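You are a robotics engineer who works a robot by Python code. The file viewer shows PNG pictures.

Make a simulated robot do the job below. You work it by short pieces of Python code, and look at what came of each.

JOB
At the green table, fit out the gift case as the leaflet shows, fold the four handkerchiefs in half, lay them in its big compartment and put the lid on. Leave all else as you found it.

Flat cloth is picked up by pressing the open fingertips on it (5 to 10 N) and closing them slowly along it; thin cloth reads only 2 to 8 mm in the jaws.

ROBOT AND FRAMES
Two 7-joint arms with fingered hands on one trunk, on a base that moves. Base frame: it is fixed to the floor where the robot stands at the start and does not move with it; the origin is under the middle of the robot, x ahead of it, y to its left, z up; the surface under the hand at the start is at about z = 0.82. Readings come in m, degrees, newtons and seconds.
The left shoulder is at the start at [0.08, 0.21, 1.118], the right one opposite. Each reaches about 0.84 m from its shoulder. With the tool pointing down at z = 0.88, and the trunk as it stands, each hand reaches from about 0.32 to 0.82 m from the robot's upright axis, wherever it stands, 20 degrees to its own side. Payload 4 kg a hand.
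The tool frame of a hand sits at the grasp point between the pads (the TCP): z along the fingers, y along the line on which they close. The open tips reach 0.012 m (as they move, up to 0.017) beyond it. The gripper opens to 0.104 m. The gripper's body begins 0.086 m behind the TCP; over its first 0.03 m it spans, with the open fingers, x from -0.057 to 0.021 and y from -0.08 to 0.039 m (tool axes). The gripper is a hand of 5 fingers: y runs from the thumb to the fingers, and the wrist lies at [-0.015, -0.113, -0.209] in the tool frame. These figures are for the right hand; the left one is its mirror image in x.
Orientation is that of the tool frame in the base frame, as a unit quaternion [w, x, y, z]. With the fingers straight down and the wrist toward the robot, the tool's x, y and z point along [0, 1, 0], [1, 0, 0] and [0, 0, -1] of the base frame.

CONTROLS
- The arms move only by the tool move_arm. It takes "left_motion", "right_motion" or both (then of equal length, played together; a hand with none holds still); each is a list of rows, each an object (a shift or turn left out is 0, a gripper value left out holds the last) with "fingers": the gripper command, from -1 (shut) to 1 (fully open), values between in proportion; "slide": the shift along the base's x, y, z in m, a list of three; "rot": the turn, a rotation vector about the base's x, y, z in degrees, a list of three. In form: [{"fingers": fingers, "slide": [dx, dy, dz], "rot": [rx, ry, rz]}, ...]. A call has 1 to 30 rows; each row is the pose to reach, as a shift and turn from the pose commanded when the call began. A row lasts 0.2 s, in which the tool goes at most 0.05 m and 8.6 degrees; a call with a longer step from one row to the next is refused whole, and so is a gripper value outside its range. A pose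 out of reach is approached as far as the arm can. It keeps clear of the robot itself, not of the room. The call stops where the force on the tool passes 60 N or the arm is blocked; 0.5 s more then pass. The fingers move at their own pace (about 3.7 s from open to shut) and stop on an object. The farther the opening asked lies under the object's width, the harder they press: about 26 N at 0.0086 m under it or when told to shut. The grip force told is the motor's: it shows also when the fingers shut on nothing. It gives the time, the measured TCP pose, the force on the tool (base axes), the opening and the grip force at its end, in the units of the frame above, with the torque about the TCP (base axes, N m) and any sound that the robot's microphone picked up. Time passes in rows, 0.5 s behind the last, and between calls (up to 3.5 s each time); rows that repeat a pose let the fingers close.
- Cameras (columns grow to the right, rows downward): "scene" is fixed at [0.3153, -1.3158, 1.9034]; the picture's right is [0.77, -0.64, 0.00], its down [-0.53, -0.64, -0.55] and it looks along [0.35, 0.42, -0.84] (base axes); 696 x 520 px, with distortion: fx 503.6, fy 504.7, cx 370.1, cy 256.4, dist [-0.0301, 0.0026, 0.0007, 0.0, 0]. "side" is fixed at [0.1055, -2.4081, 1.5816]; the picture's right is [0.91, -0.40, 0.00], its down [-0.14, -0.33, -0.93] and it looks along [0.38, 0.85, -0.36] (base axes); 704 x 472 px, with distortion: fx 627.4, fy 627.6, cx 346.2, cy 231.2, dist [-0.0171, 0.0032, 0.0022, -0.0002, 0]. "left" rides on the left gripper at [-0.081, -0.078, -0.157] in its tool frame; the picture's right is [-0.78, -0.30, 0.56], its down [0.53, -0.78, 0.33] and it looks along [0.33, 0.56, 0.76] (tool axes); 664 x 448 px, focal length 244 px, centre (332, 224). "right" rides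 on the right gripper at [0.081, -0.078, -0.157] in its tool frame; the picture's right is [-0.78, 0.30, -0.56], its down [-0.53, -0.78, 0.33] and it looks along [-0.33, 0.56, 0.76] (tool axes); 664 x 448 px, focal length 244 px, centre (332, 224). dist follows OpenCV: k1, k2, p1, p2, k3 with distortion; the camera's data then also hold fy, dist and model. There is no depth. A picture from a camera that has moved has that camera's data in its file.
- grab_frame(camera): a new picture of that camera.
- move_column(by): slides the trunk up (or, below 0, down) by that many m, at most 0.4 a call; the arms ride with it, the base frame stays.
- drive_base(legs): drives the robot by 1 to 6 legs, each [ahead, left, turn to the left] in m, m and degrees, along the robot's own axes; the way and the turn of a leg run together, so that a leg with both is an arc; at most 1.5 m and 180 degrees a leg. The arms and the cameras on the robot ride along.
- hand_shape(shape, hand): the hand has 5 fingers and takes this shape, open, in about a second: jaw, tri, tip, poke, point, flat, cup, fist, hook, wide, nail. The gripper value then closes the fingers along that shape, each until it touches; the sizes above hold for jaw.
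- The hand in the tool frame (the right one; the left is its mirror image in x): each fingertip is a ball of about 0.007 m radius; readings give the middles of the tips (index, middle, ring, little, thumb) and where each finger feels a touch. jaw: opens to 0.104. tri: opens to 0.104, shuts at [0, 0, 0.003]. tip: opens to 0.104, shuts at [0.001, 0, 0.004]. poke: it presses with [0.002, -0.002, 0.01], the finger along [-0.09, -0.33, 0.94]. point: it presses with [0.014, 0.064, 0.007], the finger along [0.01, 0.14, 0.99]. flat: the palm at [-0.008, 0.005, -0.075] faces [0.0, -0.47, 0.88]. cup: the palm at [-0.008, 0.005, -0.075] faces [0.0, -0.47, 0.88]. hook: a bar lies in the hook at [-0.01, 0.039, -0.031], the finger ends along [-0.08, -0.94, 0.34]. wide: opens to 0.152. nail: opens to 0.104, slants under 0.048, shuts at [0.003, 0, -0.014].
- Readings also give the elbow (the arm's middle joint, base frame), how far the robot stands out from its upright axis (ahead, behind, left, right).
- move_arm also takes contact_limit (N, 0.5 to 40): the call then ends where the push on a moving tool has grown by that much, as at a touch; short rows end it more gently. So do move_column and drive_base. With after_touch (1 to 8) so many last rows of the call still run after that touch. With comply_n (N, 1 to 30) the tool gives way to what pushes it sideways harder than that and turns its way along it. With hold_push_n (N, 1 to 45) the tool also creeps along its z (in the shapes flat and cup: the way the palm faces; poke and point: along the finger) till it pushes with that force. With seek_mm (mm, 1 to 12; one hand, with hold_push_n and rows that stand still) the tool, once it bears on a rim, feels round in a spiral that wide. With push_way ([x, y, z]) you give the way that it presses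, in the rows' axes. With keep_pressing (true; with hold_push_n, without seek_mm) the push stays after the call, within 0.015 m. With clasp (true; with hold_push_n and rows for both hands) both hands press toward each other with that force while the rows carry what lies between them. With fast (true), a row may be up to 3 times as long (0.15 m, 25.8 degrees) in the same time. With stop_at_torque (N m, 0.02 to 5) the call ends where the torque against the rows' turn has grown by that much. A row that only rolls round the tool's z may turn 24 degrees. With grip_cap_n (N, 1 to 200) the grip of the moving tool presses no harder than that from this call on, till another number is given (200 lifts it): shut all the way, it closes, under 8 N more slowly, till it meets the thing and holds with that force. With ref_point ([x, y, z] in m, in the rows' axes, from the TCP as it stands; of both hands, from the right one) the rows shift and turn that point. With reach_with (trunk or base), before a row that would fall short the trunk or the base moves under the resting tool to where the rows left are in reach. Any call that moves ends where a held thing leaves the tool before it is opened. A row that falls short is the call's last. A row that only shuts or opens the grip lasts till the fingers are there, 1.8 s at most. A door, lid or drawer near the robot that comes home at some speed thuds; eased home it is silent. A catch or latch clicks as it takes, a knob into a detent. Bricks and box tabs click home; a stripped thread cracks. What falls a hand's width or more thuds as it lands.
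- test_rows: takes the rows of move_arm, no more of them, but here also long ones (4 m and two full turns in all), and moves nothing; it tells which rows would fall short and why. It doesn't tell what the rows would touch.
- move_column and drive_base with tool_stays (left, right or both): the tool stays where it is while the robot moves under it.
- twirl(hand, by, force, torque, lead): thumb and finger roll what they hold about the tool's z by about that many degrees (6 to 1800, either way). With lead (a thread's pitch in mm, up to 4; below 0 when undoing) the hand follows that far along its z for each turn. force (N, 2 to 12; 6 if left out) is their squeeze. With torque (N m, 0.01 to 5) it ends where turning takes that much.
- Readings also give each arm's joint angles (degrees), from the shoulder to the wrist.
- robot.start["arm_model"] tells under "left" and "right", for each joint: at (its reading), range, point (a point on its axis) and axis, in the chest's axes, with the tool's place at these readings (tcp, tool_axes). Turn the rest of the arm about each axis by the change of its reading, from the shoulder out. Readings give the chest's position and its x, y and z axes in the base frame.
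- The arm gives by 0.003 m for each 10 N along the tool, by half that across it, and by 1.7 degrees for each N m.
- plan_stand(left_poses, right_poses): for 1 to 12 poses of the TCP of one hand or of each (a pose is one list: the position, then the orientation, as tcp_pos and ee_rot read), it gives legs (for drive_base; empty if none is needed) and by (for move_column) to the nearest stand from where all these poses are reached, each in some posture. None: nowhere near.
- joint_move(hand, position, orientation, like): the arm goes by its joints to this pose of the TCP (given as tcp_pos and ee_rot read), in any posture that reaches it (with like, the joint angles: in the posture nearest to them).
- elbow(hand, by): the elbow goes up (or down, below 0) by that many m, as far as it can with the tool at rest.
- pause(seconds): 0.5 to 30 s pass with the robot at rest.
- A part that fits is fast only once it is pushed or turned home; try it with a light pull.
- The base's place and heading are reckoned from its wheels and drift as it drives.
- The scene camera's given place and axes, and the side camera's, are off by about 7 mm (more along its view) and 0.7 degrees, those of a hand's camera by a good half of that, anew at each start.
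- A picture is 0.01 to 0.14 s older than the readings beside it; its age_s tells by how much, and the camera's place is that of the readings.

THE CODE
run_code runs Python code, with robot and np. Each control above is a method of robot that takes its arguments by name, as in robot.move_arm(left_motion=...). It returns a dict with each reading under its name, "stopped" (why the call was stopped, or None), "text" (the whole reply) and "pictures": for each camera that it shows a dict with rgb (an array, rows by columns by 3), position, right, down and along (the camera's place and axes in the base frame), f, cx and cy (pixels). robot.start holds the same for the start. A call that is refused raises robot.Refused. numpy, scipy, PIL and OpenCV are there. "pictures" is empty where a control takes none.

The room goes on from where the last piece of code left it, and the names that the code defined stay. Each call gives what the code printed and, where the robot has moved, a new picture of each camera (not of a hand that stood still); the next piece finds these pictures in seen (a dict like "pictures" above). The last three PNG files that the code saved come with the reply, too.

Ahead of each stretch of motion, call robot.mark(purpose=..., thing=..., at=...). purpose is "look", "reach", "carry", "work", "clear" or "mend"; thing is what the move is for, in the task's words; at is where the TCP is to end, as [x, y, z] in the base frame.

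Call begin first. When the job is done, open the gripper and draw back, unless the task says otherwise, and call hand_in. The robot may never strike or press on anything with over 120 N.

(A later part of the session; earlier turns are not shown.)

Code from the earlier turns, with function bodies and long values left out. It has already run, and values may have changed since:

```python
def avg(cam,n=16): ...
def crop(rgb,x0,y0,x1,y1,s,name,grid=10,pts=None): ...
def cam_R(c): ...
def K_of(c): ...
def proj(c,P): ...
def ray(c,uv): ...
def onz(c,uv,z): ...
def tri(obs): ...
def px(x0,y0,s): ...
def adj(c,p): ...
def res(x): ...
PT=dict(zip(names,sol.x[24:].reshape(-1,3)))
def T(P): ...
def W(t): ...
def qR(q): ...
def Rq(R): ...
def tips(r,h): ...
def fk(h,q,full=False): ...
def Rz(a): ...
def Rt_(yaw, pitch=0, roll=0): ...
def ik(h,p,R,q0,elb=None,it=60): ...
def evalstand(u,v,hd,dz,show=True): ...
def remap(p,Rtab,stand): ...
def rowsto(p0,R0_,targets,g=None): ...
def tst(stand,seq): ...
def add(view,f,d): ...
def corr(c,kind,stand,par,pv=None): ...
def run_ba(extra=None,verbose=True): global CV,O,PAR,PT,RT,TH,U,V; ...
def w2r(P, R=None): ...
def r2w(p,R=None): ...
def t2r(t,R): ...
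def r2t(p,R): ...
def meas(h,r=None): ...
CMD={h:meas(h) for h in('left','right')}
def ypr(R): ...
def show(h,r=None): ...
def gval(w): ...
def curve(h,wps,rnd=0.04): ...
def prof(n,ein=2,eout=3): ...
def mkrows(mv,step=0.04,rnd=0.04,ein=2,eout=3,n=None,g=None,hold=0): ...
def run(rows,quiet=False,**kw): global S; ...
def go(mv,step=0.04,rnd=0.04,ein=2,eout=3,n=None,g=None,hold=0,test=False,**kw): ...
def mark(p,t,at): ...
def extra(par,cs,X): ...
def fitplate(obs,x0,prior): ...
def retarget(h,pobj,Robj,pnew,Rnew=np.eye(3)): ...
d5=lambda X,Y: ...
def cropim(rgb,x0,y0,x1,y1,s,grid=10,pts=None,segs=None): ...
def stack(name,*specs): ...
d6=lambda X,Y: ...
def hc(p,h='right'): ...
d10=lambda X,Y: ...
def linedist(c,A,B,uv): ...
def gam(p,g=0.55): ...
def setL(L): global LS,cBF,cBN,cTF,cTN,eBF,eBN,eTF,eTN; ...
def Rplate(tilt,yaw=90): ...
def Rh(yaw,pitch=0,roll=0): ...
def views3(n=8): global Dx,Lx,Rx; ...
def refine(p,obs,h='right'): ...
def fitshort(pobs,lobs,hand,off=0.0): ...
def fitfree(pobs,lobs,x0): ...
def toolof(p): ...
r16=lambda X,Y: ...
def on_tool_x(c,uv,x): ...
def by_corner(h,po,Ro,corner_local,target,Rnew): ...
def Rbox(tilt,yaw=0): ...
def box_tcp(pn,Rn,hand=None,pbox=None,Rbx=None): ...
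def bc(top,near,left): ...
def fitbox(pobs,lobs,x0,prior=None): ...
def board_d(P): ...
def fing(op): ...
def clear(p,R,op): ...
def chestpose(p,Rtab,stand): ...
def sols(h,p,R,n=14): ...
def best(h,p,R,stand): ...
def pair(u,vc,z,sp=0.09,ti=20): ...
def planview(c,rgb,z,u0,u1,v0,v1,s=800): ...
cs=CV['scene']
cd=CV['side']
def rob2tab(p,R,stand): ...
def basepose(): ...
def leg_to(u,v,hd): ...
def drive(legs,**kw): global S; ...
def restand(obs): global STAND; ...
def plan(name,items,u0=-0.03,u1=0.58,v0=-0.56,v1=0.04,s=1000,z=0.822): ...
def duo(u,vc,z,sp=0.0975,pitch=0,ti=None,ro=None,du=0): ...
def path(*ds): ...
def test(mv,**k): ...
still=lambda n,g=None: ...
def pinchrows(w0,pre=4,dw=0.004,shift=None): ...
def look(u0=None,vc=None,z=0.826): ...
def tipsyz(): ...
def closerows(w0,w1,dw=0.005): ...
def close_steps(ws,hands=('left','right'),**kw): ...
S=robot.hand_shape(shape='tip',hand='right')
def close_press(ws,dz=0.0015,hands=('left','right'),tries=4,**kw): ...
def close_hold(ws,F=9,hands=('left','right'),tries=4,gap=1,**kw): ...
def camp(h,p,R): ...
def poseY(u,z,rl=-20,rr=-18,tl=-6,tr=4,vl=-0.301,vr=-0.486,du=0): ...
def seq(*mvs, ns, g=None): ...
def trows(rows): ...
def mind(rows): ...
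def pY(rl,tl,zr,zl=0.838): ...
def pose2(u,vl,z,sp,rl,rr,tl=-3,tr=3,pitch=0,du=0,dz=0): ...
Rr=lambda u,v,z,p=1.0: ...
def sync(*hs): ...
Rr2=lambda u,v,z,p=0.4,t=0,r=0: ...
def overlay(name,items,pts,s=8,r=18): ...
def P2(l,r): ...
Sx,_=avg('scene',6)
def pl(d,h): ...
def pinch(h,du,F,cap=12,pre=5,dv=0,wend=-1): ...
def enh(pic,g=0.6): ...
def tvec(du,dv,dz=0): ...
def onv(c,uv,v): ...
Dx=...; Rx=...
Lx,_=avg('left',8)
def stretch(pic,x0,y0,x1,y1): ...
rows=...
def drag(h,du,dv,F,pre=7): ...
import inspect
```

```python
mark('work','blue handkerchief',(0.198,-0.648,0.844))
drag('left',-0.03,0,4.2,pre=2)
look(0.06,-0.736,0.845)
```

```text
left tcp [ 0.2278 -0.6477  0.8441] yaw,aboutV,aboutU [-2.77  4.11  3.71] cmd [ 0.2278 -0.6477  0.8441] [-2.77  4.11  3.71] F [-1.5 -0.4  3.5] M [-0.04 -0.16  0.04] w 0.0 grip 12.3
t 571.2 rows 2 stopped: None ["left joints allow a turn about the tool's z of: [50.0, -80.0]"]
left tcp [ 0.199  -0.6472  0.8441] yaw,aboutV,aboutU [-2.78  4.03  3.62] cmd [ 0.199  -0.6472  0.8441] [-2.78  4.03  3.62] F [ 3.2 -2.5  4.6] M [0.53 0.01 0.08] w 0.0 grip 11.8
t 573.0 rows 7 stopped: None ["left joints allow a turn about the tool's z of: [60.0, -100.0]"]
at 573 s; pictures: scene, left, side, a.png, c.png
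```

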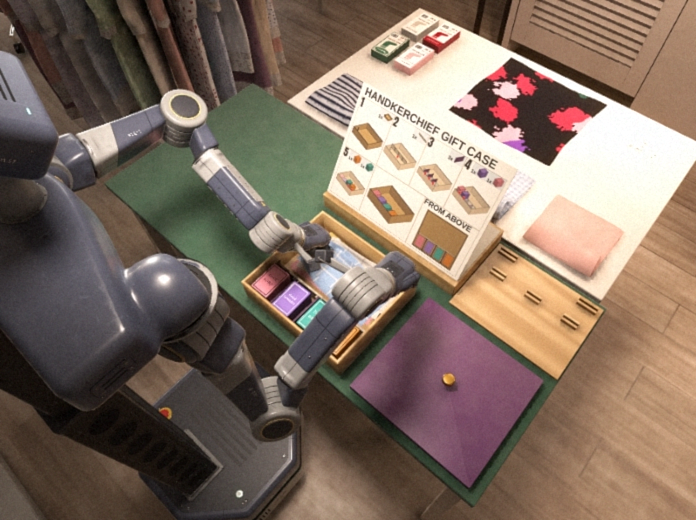

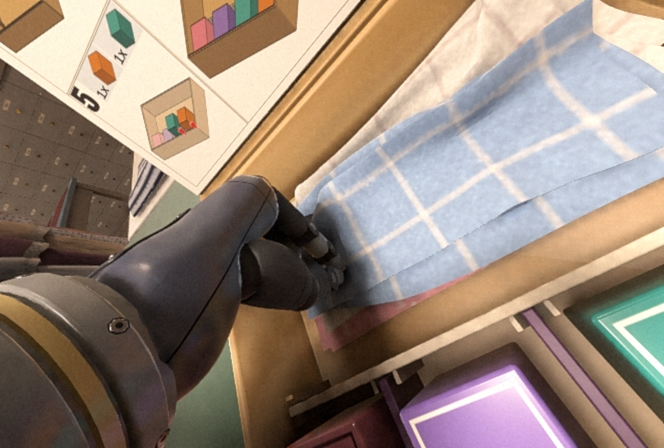

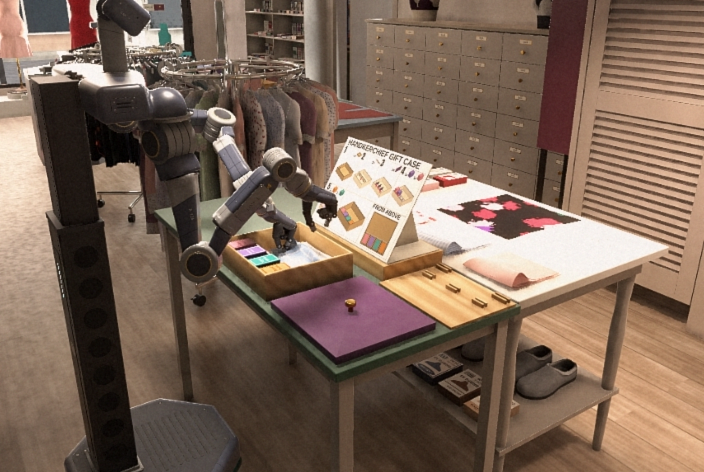

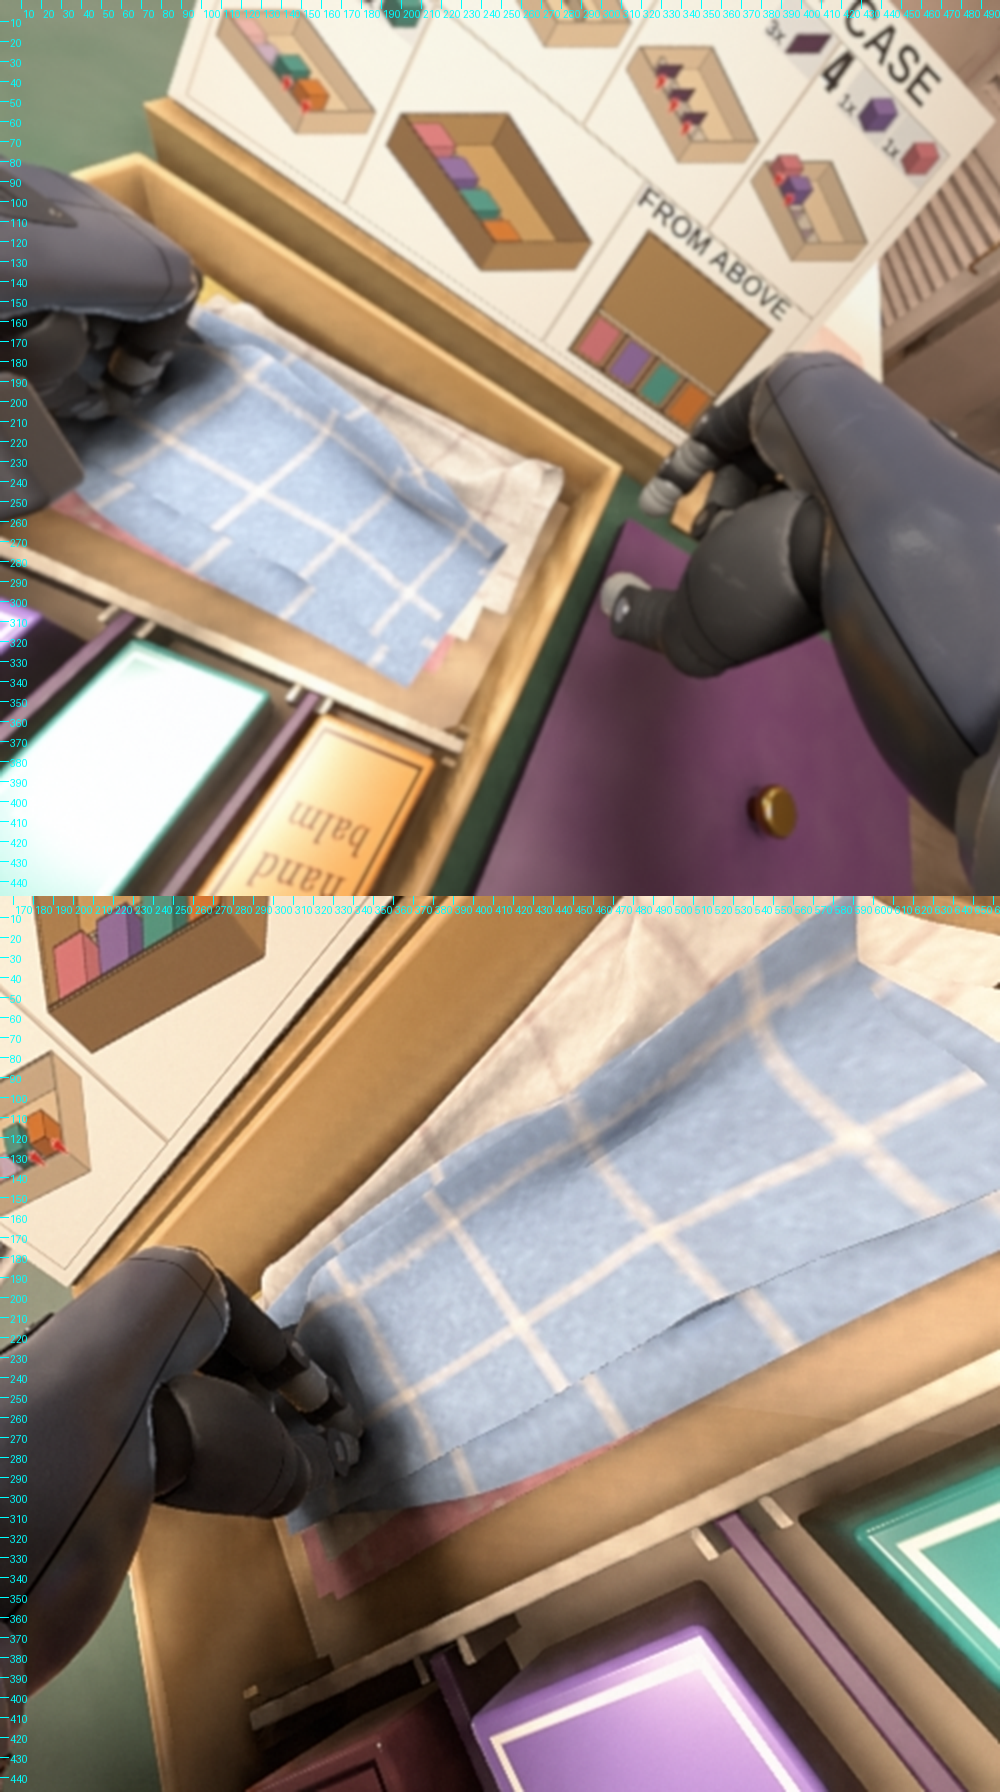

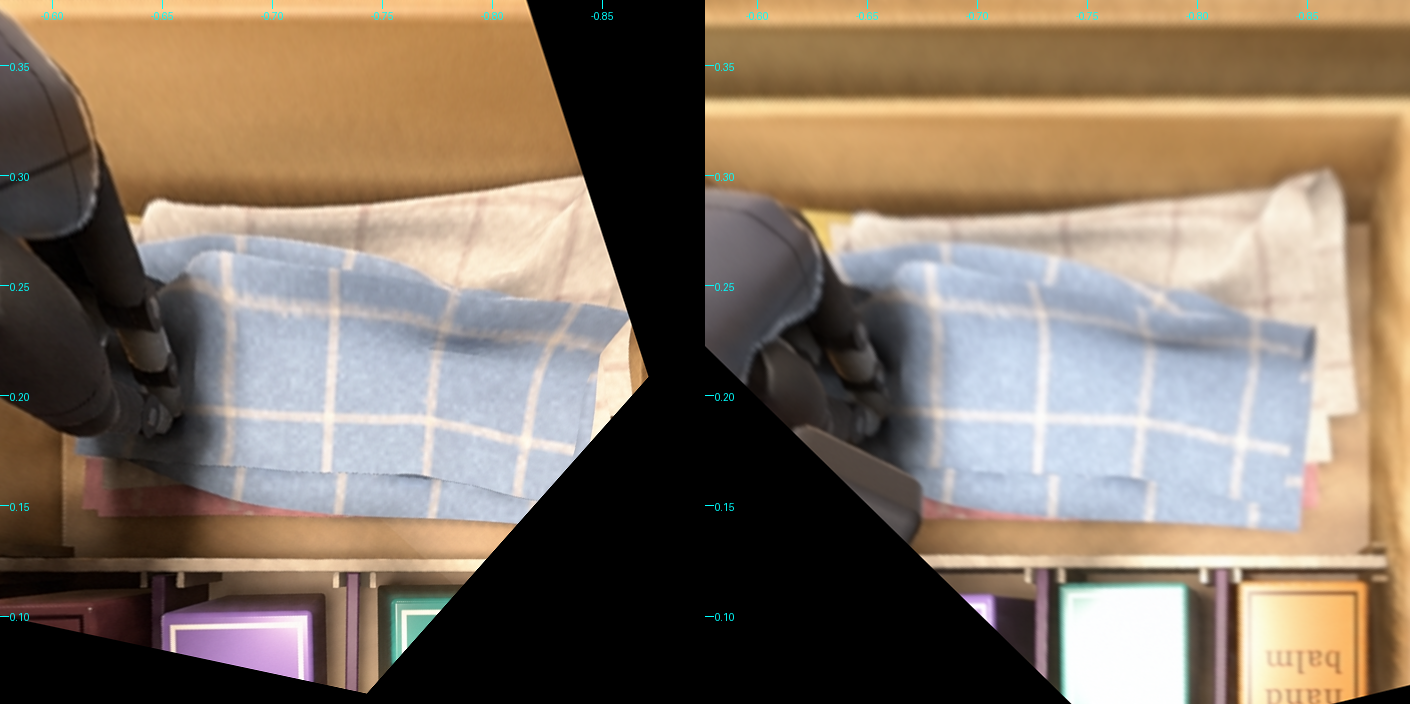

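```python
mark('work','blue handkerchief',(0.186,-0.648,0.844))
drag('left',-0.014,0,4.2,pre=1)
look(0.06,-0.736,0.845)
```

```text
left tcp [ 0.1988 -0.6473  0.8441] yaw,aboutV,aboutU [-2.78  4.03  3.62] cmd [ 0.1988 -0.6473  0.8441] [-2.78  4.03  3.62] F [ 3.6 -2.4  4.9] M [0.53 0.06 0.06] w 0.0 grip 11.8
t 573.5 rows 1 stopped: None ["left joints allow a turn about the tool's z of: [60.0, -100.0]"]
left tcp [ 0.1855 -0.6473  0.8442] yaw,aboutV,aboutU [-2.78  3.87  3.61] cmd [ 0.1855 -0.6473  0.8442] [-2.78  3.87  3.61] F [ 3.1 -2.9  4.5] M [0.56 0.07 0.06] w 0.0 grip 12.2
t 574.6 rows 4 stopped: None ["left joints allow a turn about the tool's z of: [60.0, -100.0]"]
at 575 s; pictures: scene, left, side, a.png, c.png
```

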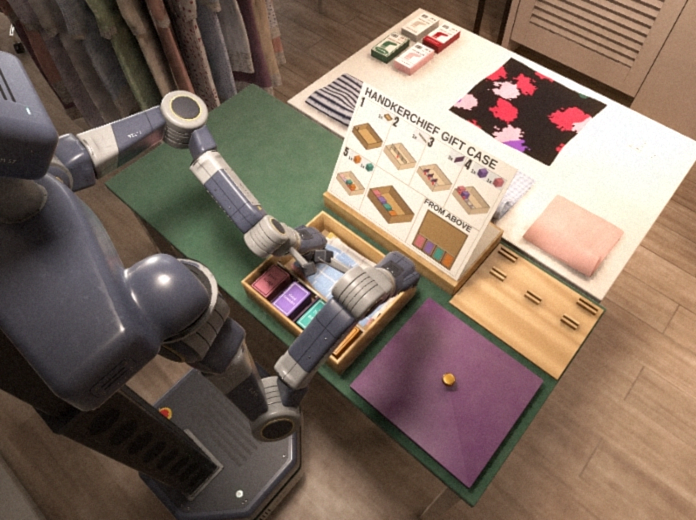

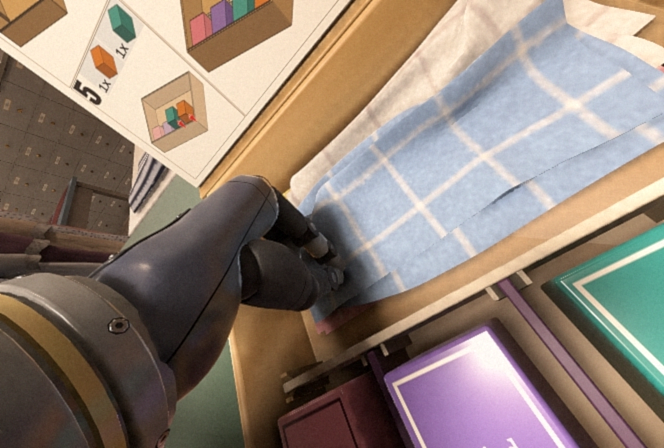

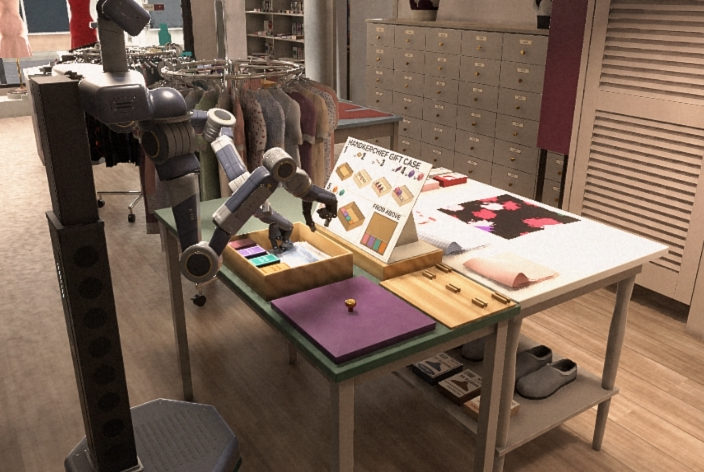

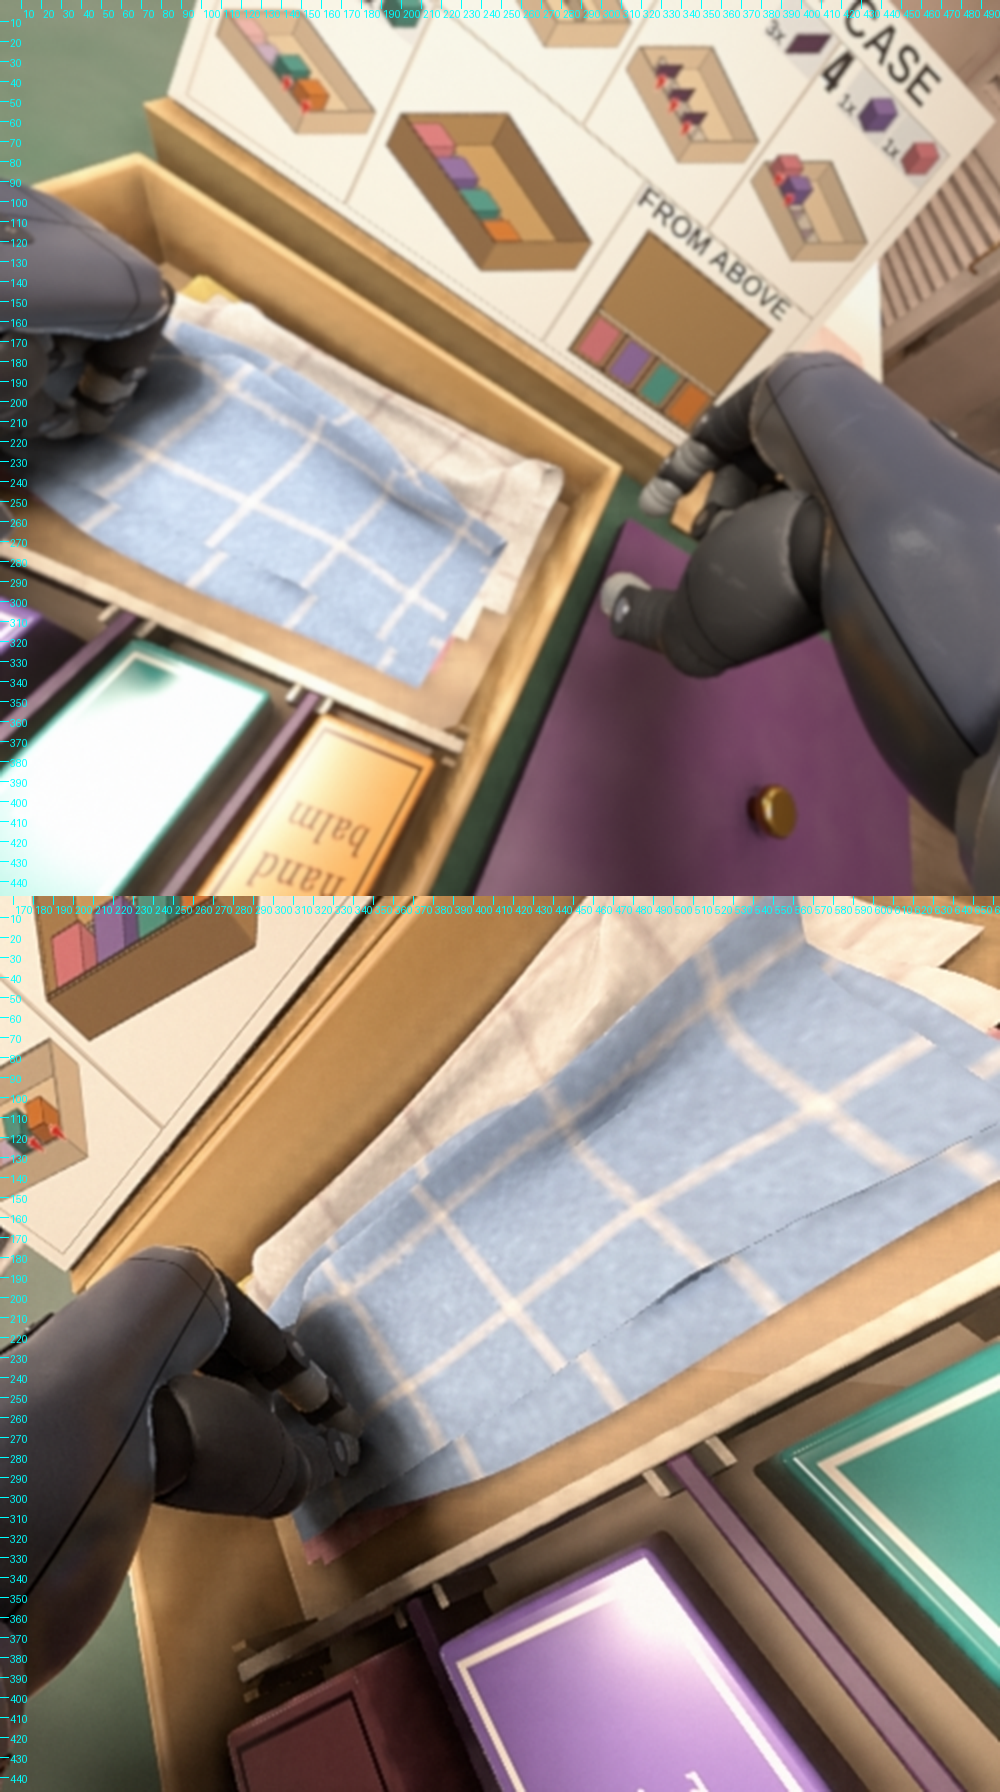

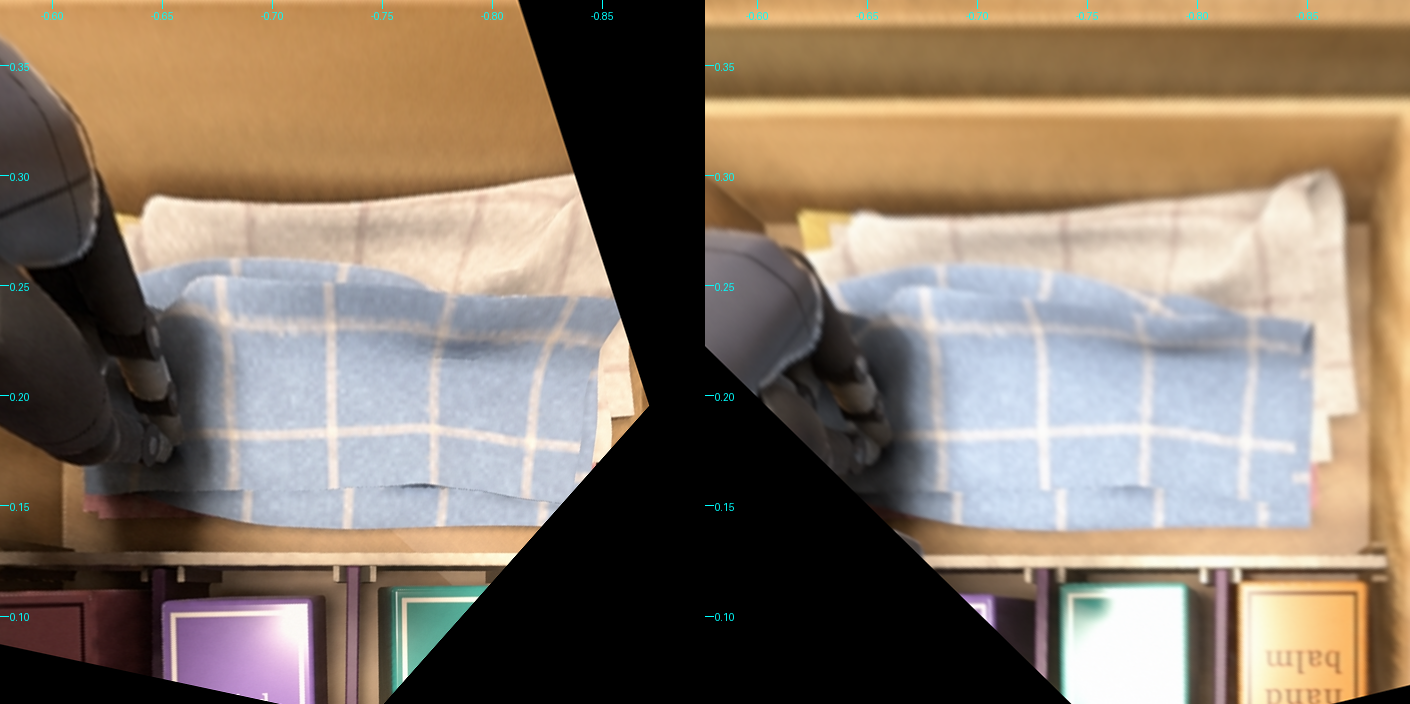

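```python
sync('left','right')
rows=mkrows({'left':[pose2((0.1855,-0.6473,0.875,-2.8,4,3.6)) if False else None]},0.02) if False else None
import inspect
print(T(r2w(S['right_elbow'])),T(r2w(S['left_elbow'])))
print({k:v for k,v in S.items() if 'joint' in k})
```

```text
[-0.1404 -0.8757  0.971 ] [ 0.1277 -0.3679  1.182 ]
{'left_joint angles': [-5.8, 74.4, -113.6, 83.1, 41.4, -73.6, 103.3], 'right_joint angles': [70.5, 22.0, -43.3, 119.7, 35.9, -92.8, -9.5], "left joints allow a turn about the tool's z of": [60.0, -100.0]}
at 575 s; pictures: none, as the robot has not moved
```

```python
pa=P2((0.187,-0.6475,0.88,-2.8,4,3.6),None); pb=P2((0.185,-0.64,0.955,-4,2,2),None)
print(pa.keys())
mv={'left':[pa['left'],pb['left']]}
rows=mkrows(mv,step=0.028,rnd=0.02,ein=2,eout=2)
print(len(rows['left_motion']) if 'left_motion' in rows else rows.keys())
print('mind',mind(rows))
if trows(rows):
    mark('clear','blue handkerchief',(0.185,-0.64,0.955))
    run(rows)
    look(0.06,-0.736,0.845)
```

```text
dict_keys(['left'])
6
Traceback (most recent call last):
  File "code249", line 6, in <module>
    print('mind',mind(rows))
                 ~~~~^^^^^^
  File "code152", line 23, in mind
    for a,b in zip(rows['left_motion'],rows['right_motion']):
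                                       ~~~~^^^^^^^^^^^^^^^^
KeyError: 'right_motion'
at 575 s; pictures: none, as the robot has not moved
```

```python
pb=P2((0.185,-0.63,0.955,-4,2,2),None)
mv={'left':[pa['left'],pb['left']]}
rows=mkrows(mv,step=0.028,rnd=0.02,ein=2,eout=2)
if trows(rows):
    mark('clear','blue handkerchief',(0.185,-0.63,0.955))
    run(rows)
    look(0.06,-0.736,0.845)
```

```text
['every row is in reach']
left tcp [ 0.1828 -0.6297  0.954 ] yaw,aboutV,aboutU [-4.16  2.26  2.28] cmd [ 0.185 -0.63   0.955] [-4.  2.  2.] F [ 0.7 -1.  -0.4] M [ 0.32 -0.13 -0.12] w 0.0 grip 2.7
t 576.5 rows 7 stopped: None ["left joints allow a turn about the tool's z of: [220.0, -110.0]"]
at 576 s; pictures: scene, left, side, a.png, c.png
```

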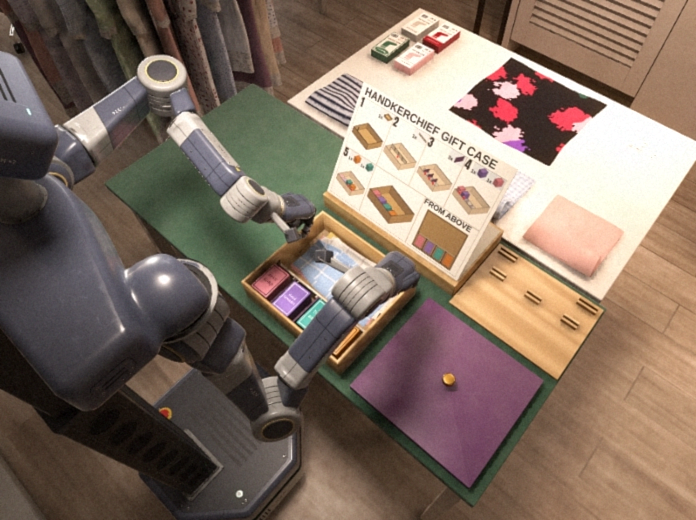

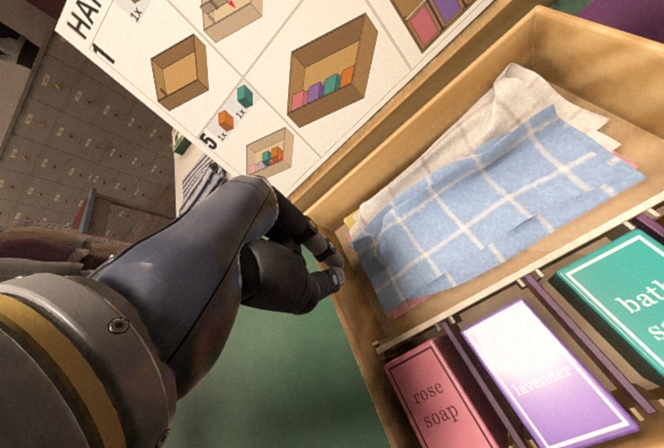

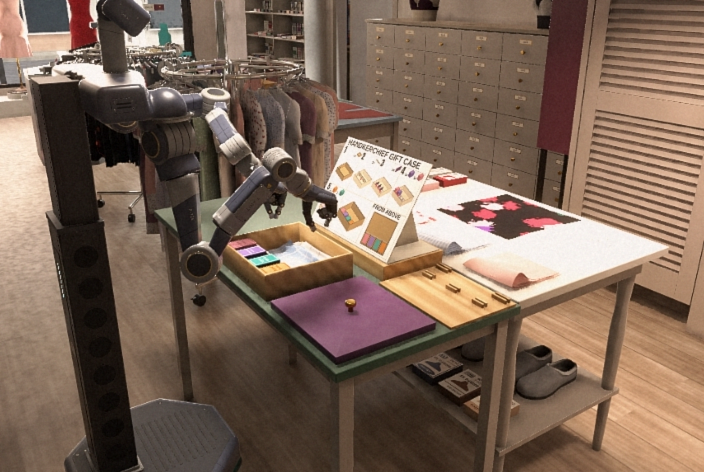

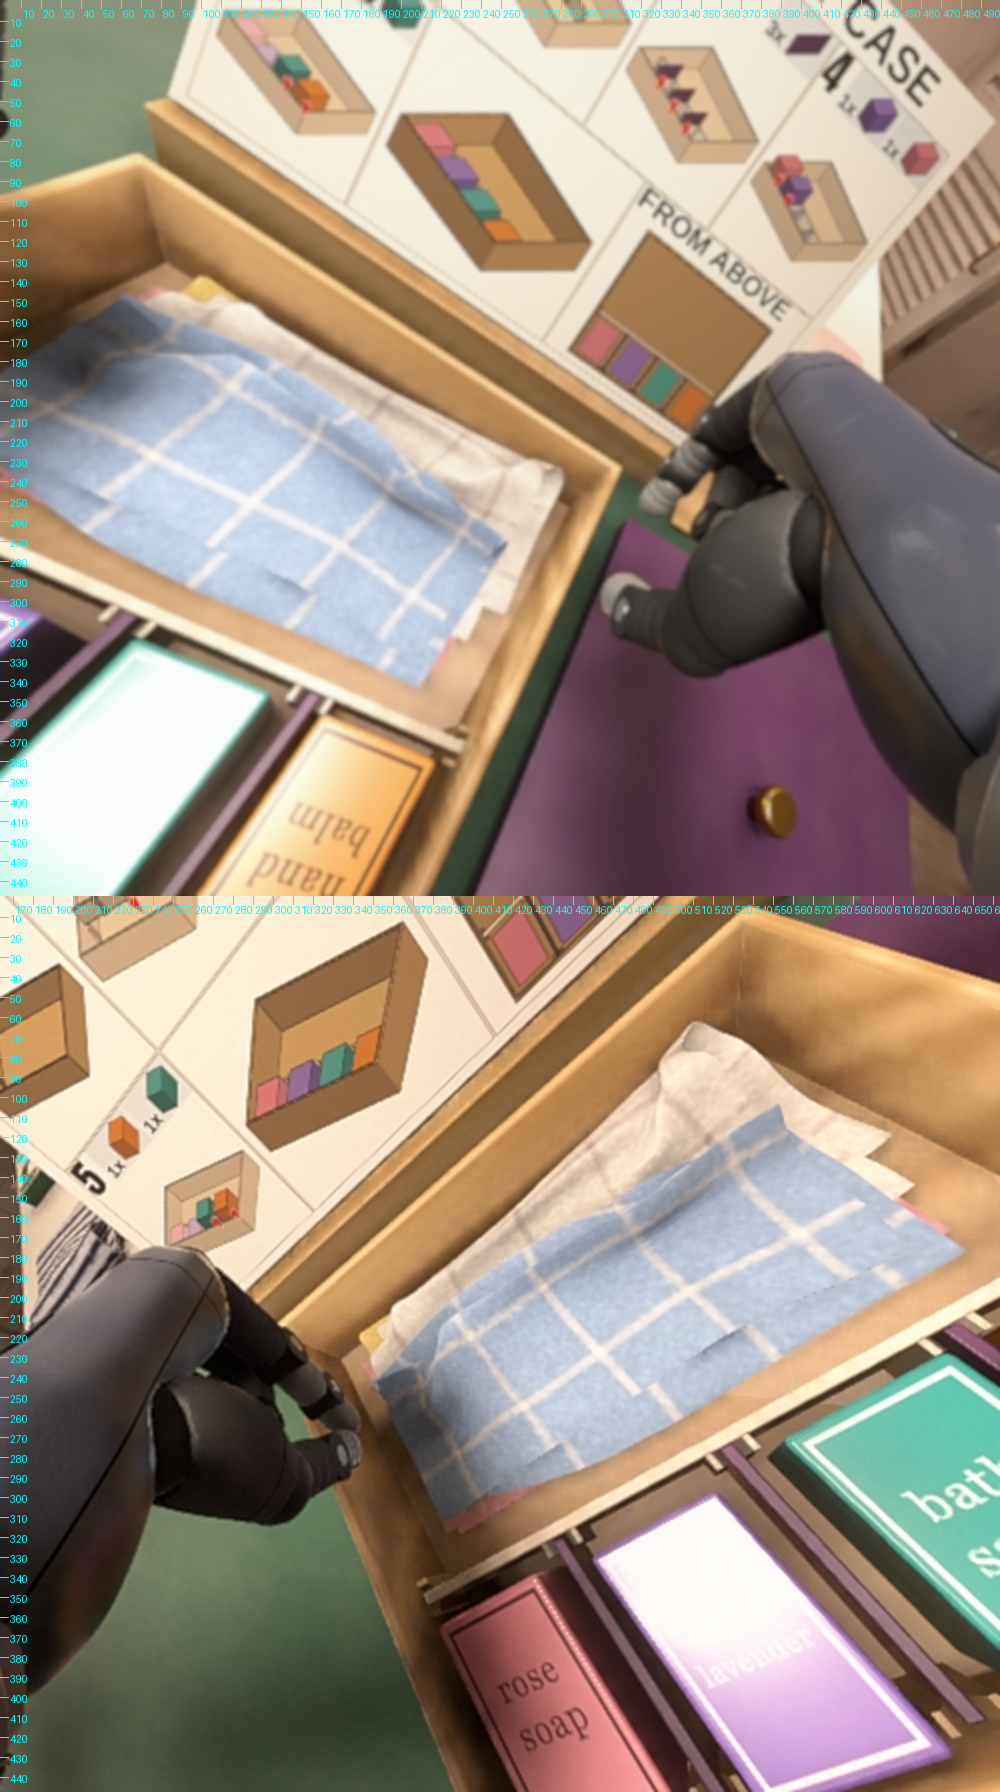

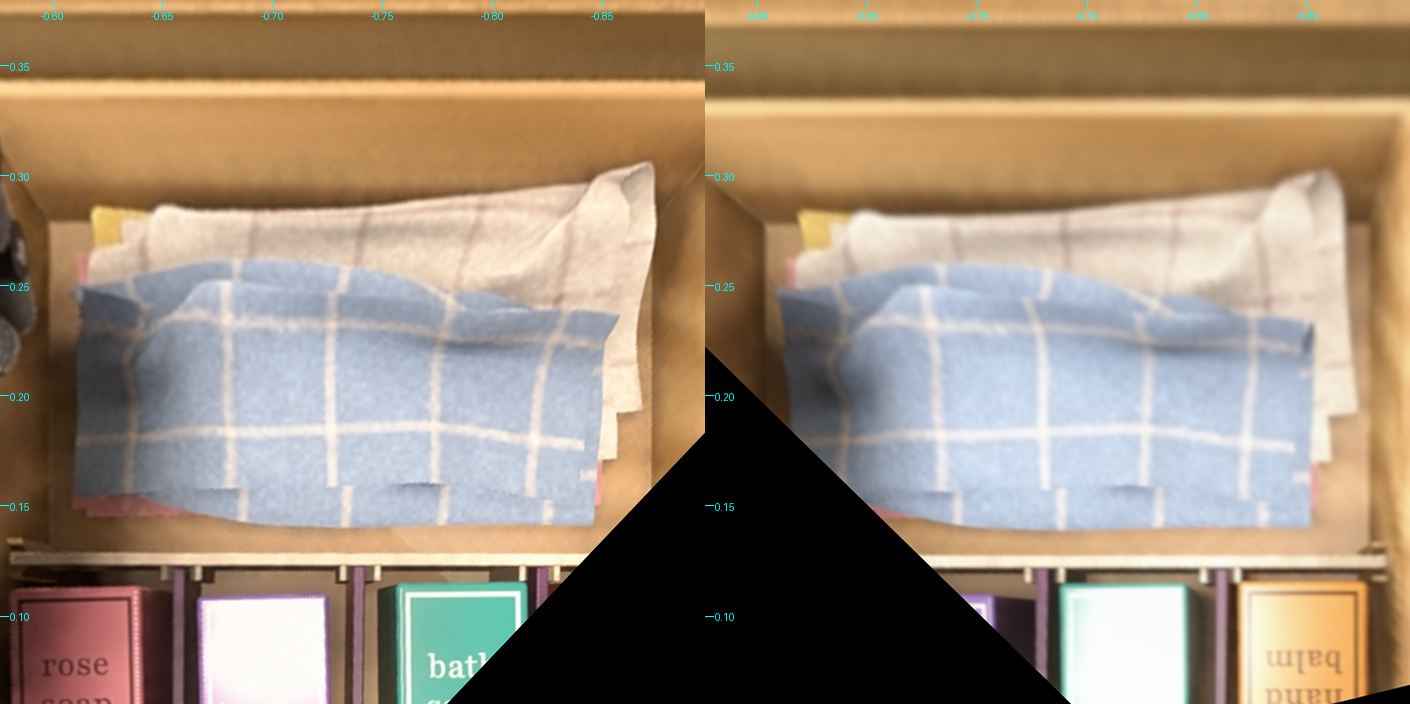

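```python
Rx,Dx,Lx=views3()
Sx,_=avg('scene',8)
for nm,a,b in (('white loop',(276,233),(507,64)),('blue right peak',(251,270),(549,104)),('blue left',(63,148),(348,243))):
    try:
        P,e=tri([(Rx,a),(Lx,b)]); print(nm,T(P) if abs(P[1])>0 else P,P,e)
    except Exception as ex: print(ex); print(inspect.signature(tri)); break
stack('k.png',(Rx,360,380,420,430,12),(Dx,325,285,375,325,14),(Sx,425,360,475,400,14))
stack('l.png',(Dx,260,260,450,370,6))
```

```text
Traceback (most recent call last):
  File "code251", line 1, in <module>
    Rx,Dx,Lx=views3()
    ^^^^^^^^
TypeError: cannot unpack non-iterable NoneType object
at 576 s; pictures: none, as the robot has not moved
```

```python
Sx,_=avg('scene',8)
print(Rx.keys(), Rx['position'], Lx['position'], Dx['position'], Sx['position'])
print(cs, cd)
stack('k.png',(Rx,360,380,420,430,12),(Dx,325,285,375,325,14),(Sx,425,360,475,400,14))
stack('l.png',(Dx,260,260,450,370,6))
```

```text
dict_keys(['position', 'right', 'down', 'along', 'f', 'cx', 'cy', 'age_s', 'rgb']) [ 0.5563 -0.9037  1.1518] [ 0.5523 -0.7987  1.1107] [ 0.1055 -2.4081  1.5816] [ 0.3152 -1.3158  1.9034]
{'position': array([ 0.3101, -1.3133,  1.9065]), 'right': array([ 0.7675, -0.6411,  0.0032]), 'down': array([-0.5391, -0.6481, -0.5379]), 'along': array([ 0.347 ,  0.4112, -0.8429]), 'f': 503.6, 'cx': 370.1, 'cy': 256.4, 'fy': 504.7, 'dist': array([-0.0301,  0.0026,  0.0007,  0.    ,  0.    ]), 'model': 'radial', 'age_s': 0.059, 'rgb': array([[[176, 158, 143],
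        [150, 133, 118],
        [158, 139, 124],
        ...,
        [185, 147, 119],
        [184, 146, 118],
        [185, 146, 120]],

       [[146, 130, 115],
        [134, 117, 103],
        [168, 151, 136],
        ...,
        [184, 147, 119],
        [183, 146, 118],
        [185, 147, 120]],

       [[123, 107,  93],
        [139, 123, 108],
        [174, 157, 143],
        ...,
        [183, 146, 118],
        [182, 146, 118],
        [184, 146, 120]],

       ...,

       [[116, 104,  91],
        [116, 103,  92],
        [116, 103,  92],
        ...,
        [168, 129, 100],
        [167, 129,  99],
        [168, 130, 100]],

       [[116, 104,  91],
        [116, 104,  92],
        [116, 103,  92],
        ...,
        [166, 127,  98],
        [166, 127,  98],
        [166, 128,  98]],

       [[116, 103,  91],
        [115, 102,  91],
        [115, 103,  91],
        ...,
        [166, 127,  98],
        [167, 128,  99],
        [167, 129,  99]]], shape=(520, 696, 3), dtype=uint8)} {'position': array([ 0.1049, -2.407 ,  1.5864]), 'right': array([ 0.9154, -0.4025, -0.0005]), 'down': array([-0.1458, -0.3304, -0.9325]), 'along': array([ 0.3751,  0.8537, -0.3611]), 'f': 627.4, 'cx': 346.2, 'cy': 231.2, 'fy': 627.6, 'dist': array([-0.0171,  0.0032,  0.0022, -0.0002,  0.    ]), 'model': 'radial', 'age_s': 0.108, 'rgb': array([[[196, 138, 118],
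        [191, 135, 113],
        [192, 136, 115],
        ...,
        [108,  84,  69],
        [110,  85,  70],
        [110,  85,  70]],

       [[208, 148, 126],
        [201, 143, 122],
        [191, 135, 114],
        ...,
        [ 79,  58,  45],
        [ 80,  59,  45],
        [ 80,  60,  46]],

       [[219, 158, 137],
        [212, 152, 130],
        [202, 144, 122],
        ...,
        [ 74,  55,  44],
        [ 73,  55,  43],
        [ 73,  55,  43]],

       ...,

       [[112,  89,  71],
        [116,  93,  74],
        [117,  93,  75],
        ...,
        [189, 141, 104],
        [190, 142, 105],
        [194, 145, 108]],

       [[114,  92,  74],
        [116,  93,  74],
        [116,  92,  74],
        ...,
        [192, 143, 105],
        [190, 141, 104],
        [191, 142, 105]],

       [[115,  92,  74],
        [116,  92,  74],
        [116,  92,  74],
        ...,
        [199, 151, 112],
        [196, 148, 111],
        [195, 146, 109]]], shape=(472, 704, 3), dtype=uint8)}
at 576 s; pictures: k.png, l.png
```

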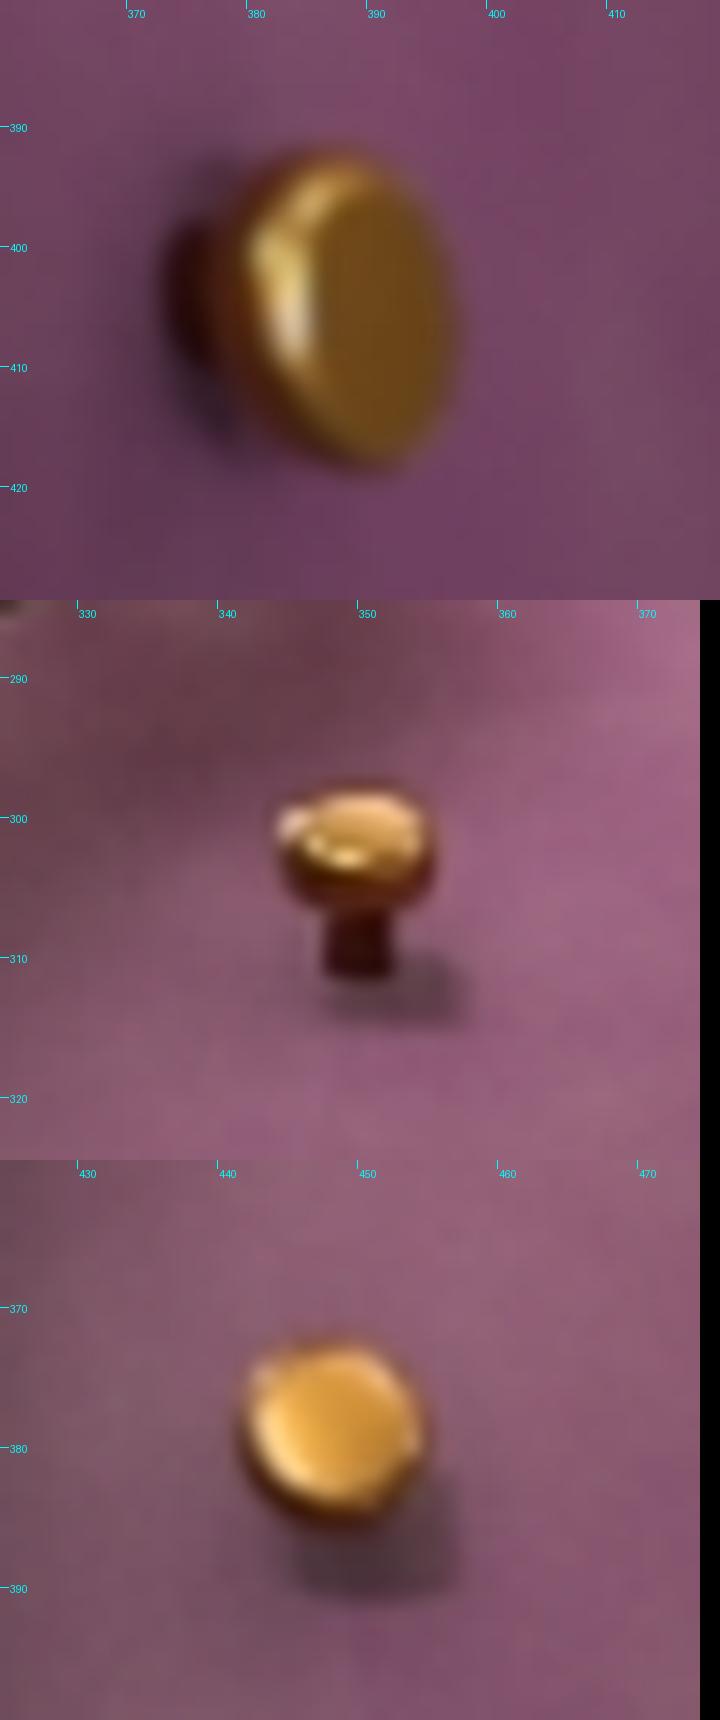

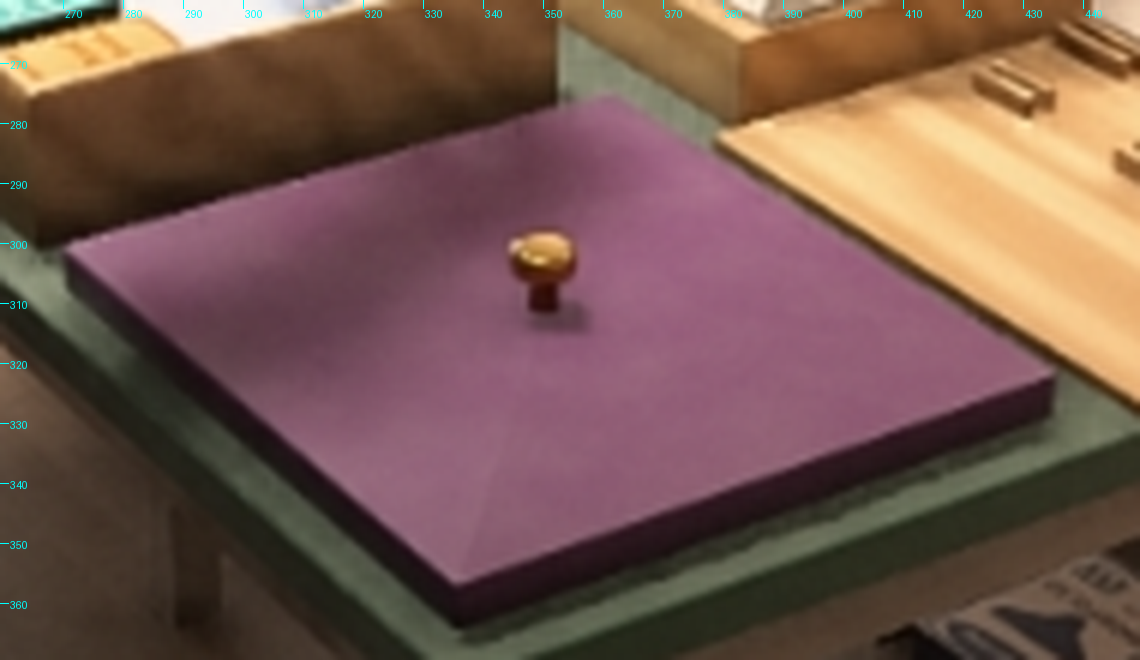

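```python
cR=hc(Rx,'right'); cL=hc(Lx,'left')
for nm,a,b in (('white loop',(276,233),(507,64)),('blue right peak',(251,270),(549,104)),('blue left',(63,148),(348,243))):
    P,e=tri([(cR,a),(cL,b)]); print(nm,T(P),e)
print('knob top',[ (T(P),e) for P,e in [tri([(cR,(390.6,405.6)),(cd,(350.3,301.0)),(cs,(448.6,378.3))])]])
print('knob top (fixed)',[ (T(P),e) for P,e in [tri([(cd,(350.3,301.0)),(cs,(448.6,378.3))])]])
print('knob top (R,D)',[ (T(P),e) for P,e in [tri([(cd,(350.3,301.0)),(cR,(390.6,405.6))])]])
print({k:np.round(v,4) for k,v in PT.items()})
overlay('o.png',[(Rx,'right'),(Lx,'left')],{k:PT[k] for k in ('case_fl','case_fr','lid_fl','knob')})
```

```text
white loop [ 0.2803 -0.8493  0.8778] [array([ 0.5, -1.1]), array([1.4, 1.1])]
blue right peak [ 0.2286 -0.8477  0.8593] [array([ 0.9, -1.9]), array([2.4, 1.7])]
blue left [ 0.2501 -0.6087  0.8438] [array([ 0.8, -1.4]), array([1. , 0.9])]
knob top [(array([ 0.1586, -1.081 ,  0.8686]), [array([ 0.2, -0.8]), array([-0.1, -0. ]), array([-0.2,  0.3])])]
knob top (fixed) [(array([ 0.1593, -1.0807,  0.8683]), [array([ 0., -0.]), array([-0.1,  0. ])])]
knob top (R,D) [(array([ 0.1582, -1.0813,  0.8685]), [array([-0.2,  0.1]), array([ 0.2, -0.3])])]
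{'case_nl': array([ 0.4529, -0.6814,  0.897 ]), 'case_fl': array([ 0.7214, -0.6366,  0.897 ]), 'case_fr': array([ 0.7721, -0.9357,  0.8971]), 'case_nr': array([ 0.5019, -0.9809,  0.897 ]), 'lid_nl': array([ 0.5035, -1.0175,  0.8405]), 'lid_fl': array([ 0.7826, -0.9705,  0.8406]), 'lid_fr': array([ 0.8337, -1.2807,  0.8406]), 'lid_nr': array([ 0.5545, -1.3275,  0.8406]), 'knob': array([ 0.669 , -1.1483,  0.8644]), 'tab_nr': array([ 0.5413, -1.3559,  0.8199]), 'tab_nl': array([ 0.3349, -0.1086,  0.8199]), 'tab_fl': array([ 0.8906, -0.0138,  0.8199]), 'w_nl': array([ 0.3537, -0.1143,  0.8217]), 'w_fl': array([ 0.6019, -0.0753,  0.8219]), 'w_fr': array([ 0.6422, -0.3226,  0.8218]), 'w_nr': array([ 0.3933, -0.3613,  0.8218]), 'p_nl': array([ 0.3968, -0.3741,  0.822 ]), 'p_fl': array([ 0.6452, -0.3369,  0.8221]), 'p_nr': array([ 0.4366, -0.6221,  0.8217]), 'b_nl': array([ 0.6248, -0.0692,  0.8217]), 'b_fl': array([ 0.8735, -0.0301,  0.8219]), 'b_fr': array([ 0.9104, -0.2773,  0.822 ]), 'b_nr': array([ 0.6639, -0.3155,  0.8218]), 'y_nl': array([ 0.6677, -0.33  ,  0.822 ]), 'v_nl': array([ 0.8262, -1.0174,  0.8874]), 'v_fl': array([ 0.9026, -1.0049,  0.8874]), 'v_fr': array([ 0.9093, -1.0533,  0.8876]), 'v_nr': array([ 0.8334, -1.0656,  0.8876]), 'o_nl': array([ 0.8847, -1.0828,  0.8875]), 'o_fl': array([ 0.9612, -1.0736,  0.8875]), 'o_fr': array([ 0.9676, -1.123 ,  0.8875]), 'o_nr': array([ 0.8906, -1.1324,  0.8875]), 'k_nl': array([ 0.8495, -1.1643,  0.8875]), 'k_fl': array([ 0.9262, -1.1505,  0.8875]), 'k_fr': array([ 0.9343, -1.1993,  0.8876]), 'k_nr': array([ 0.8574, -1.2124,  0.8876]), 't_nl': array([ 0.8628, -1.2371,  0.8877]), 't_fl': array([ 0.9375, -1.2244,  0.8877]), 't_fr': array([ 0.9456, -1.2724,  0.8876]), 't_nr': array([ 0.8708, -1.2848,  0.8874]), 'long_r': array([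 1.0675, -1.2608,  0.8694]), 'long_l': array([ 1.0199, -0.9766,  0.8688]), 's1_l': array([ 0.9568, -0.9881,  0.8682]), 's2_r': array([ 0.9864, -1.1744,  0.8692]), 's3_l': array([ 0.9886, -1.1842,  0.8697]), 's3_r': array([ 1.0033, -1.2724,  0.8691]), 'tray_nl': array([ 0.8172, -1.0057,  0.8263]), 'tray_nr': array([ 0.8672, -1.2969,  0.8251]), 'rib1': array([ 0.547 , -0.676 ,  0.8683]), 'rib2': array([ 0.5607, -0.6739,  0.8687]), 'floor_fl': array([ 0.7168, -0.6444,  0.8287]), 'y_fl': array([ 0.9158, -0.2905,  0.8218]), 'leaf_tl': array([ 0.9251, -0.5537,  1.1363]), 'leaf_tr': array([ 0.9974, -0.9676,  1.1355]), 'leaf_br': array([ 0.847 , -0.9924,  0.8771]), 'stand_fr': array([ 1.0477, -0.9633,  0.8682]), 'stand_nl': array([ 0.7679, -0.5753,  0.8654]), 'p_fr': array([ 0.6844, -0.5835,  0.822 ]), 'y_nr': array([ 0.7065, -0.5774,  0.8218]), 'floor_nr': array([ 0.5083, -0.9727,  0.83  ]), 'n1': array([ 0.4736, -0.7498,  0.8694]), 'n2': array([ 0.4762, -0.7636,  0.8704]), 'n3': array([ 0.4857, -0.8223,  0.8685]), 'n4': array([ 0.4879, -0.8364,  0.8677]), 'rib3': array([ 0.5938, -0.9563,  0.8666]), 'rib4': array([ 0.6075, -0.9543,  0.8671]), 'lr2': array([ 0.5608, -0.7482,  0.8669]), 'lr3': array([ 0.5701, -0.8078,  0.8711]), 'lr4': array([ 0.5724, -0.8216,  0.8688]), 'floor_nl': array([ 0.4593, -0.6858,  0.827 ])}
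at 576 s; pictures: o.png
```

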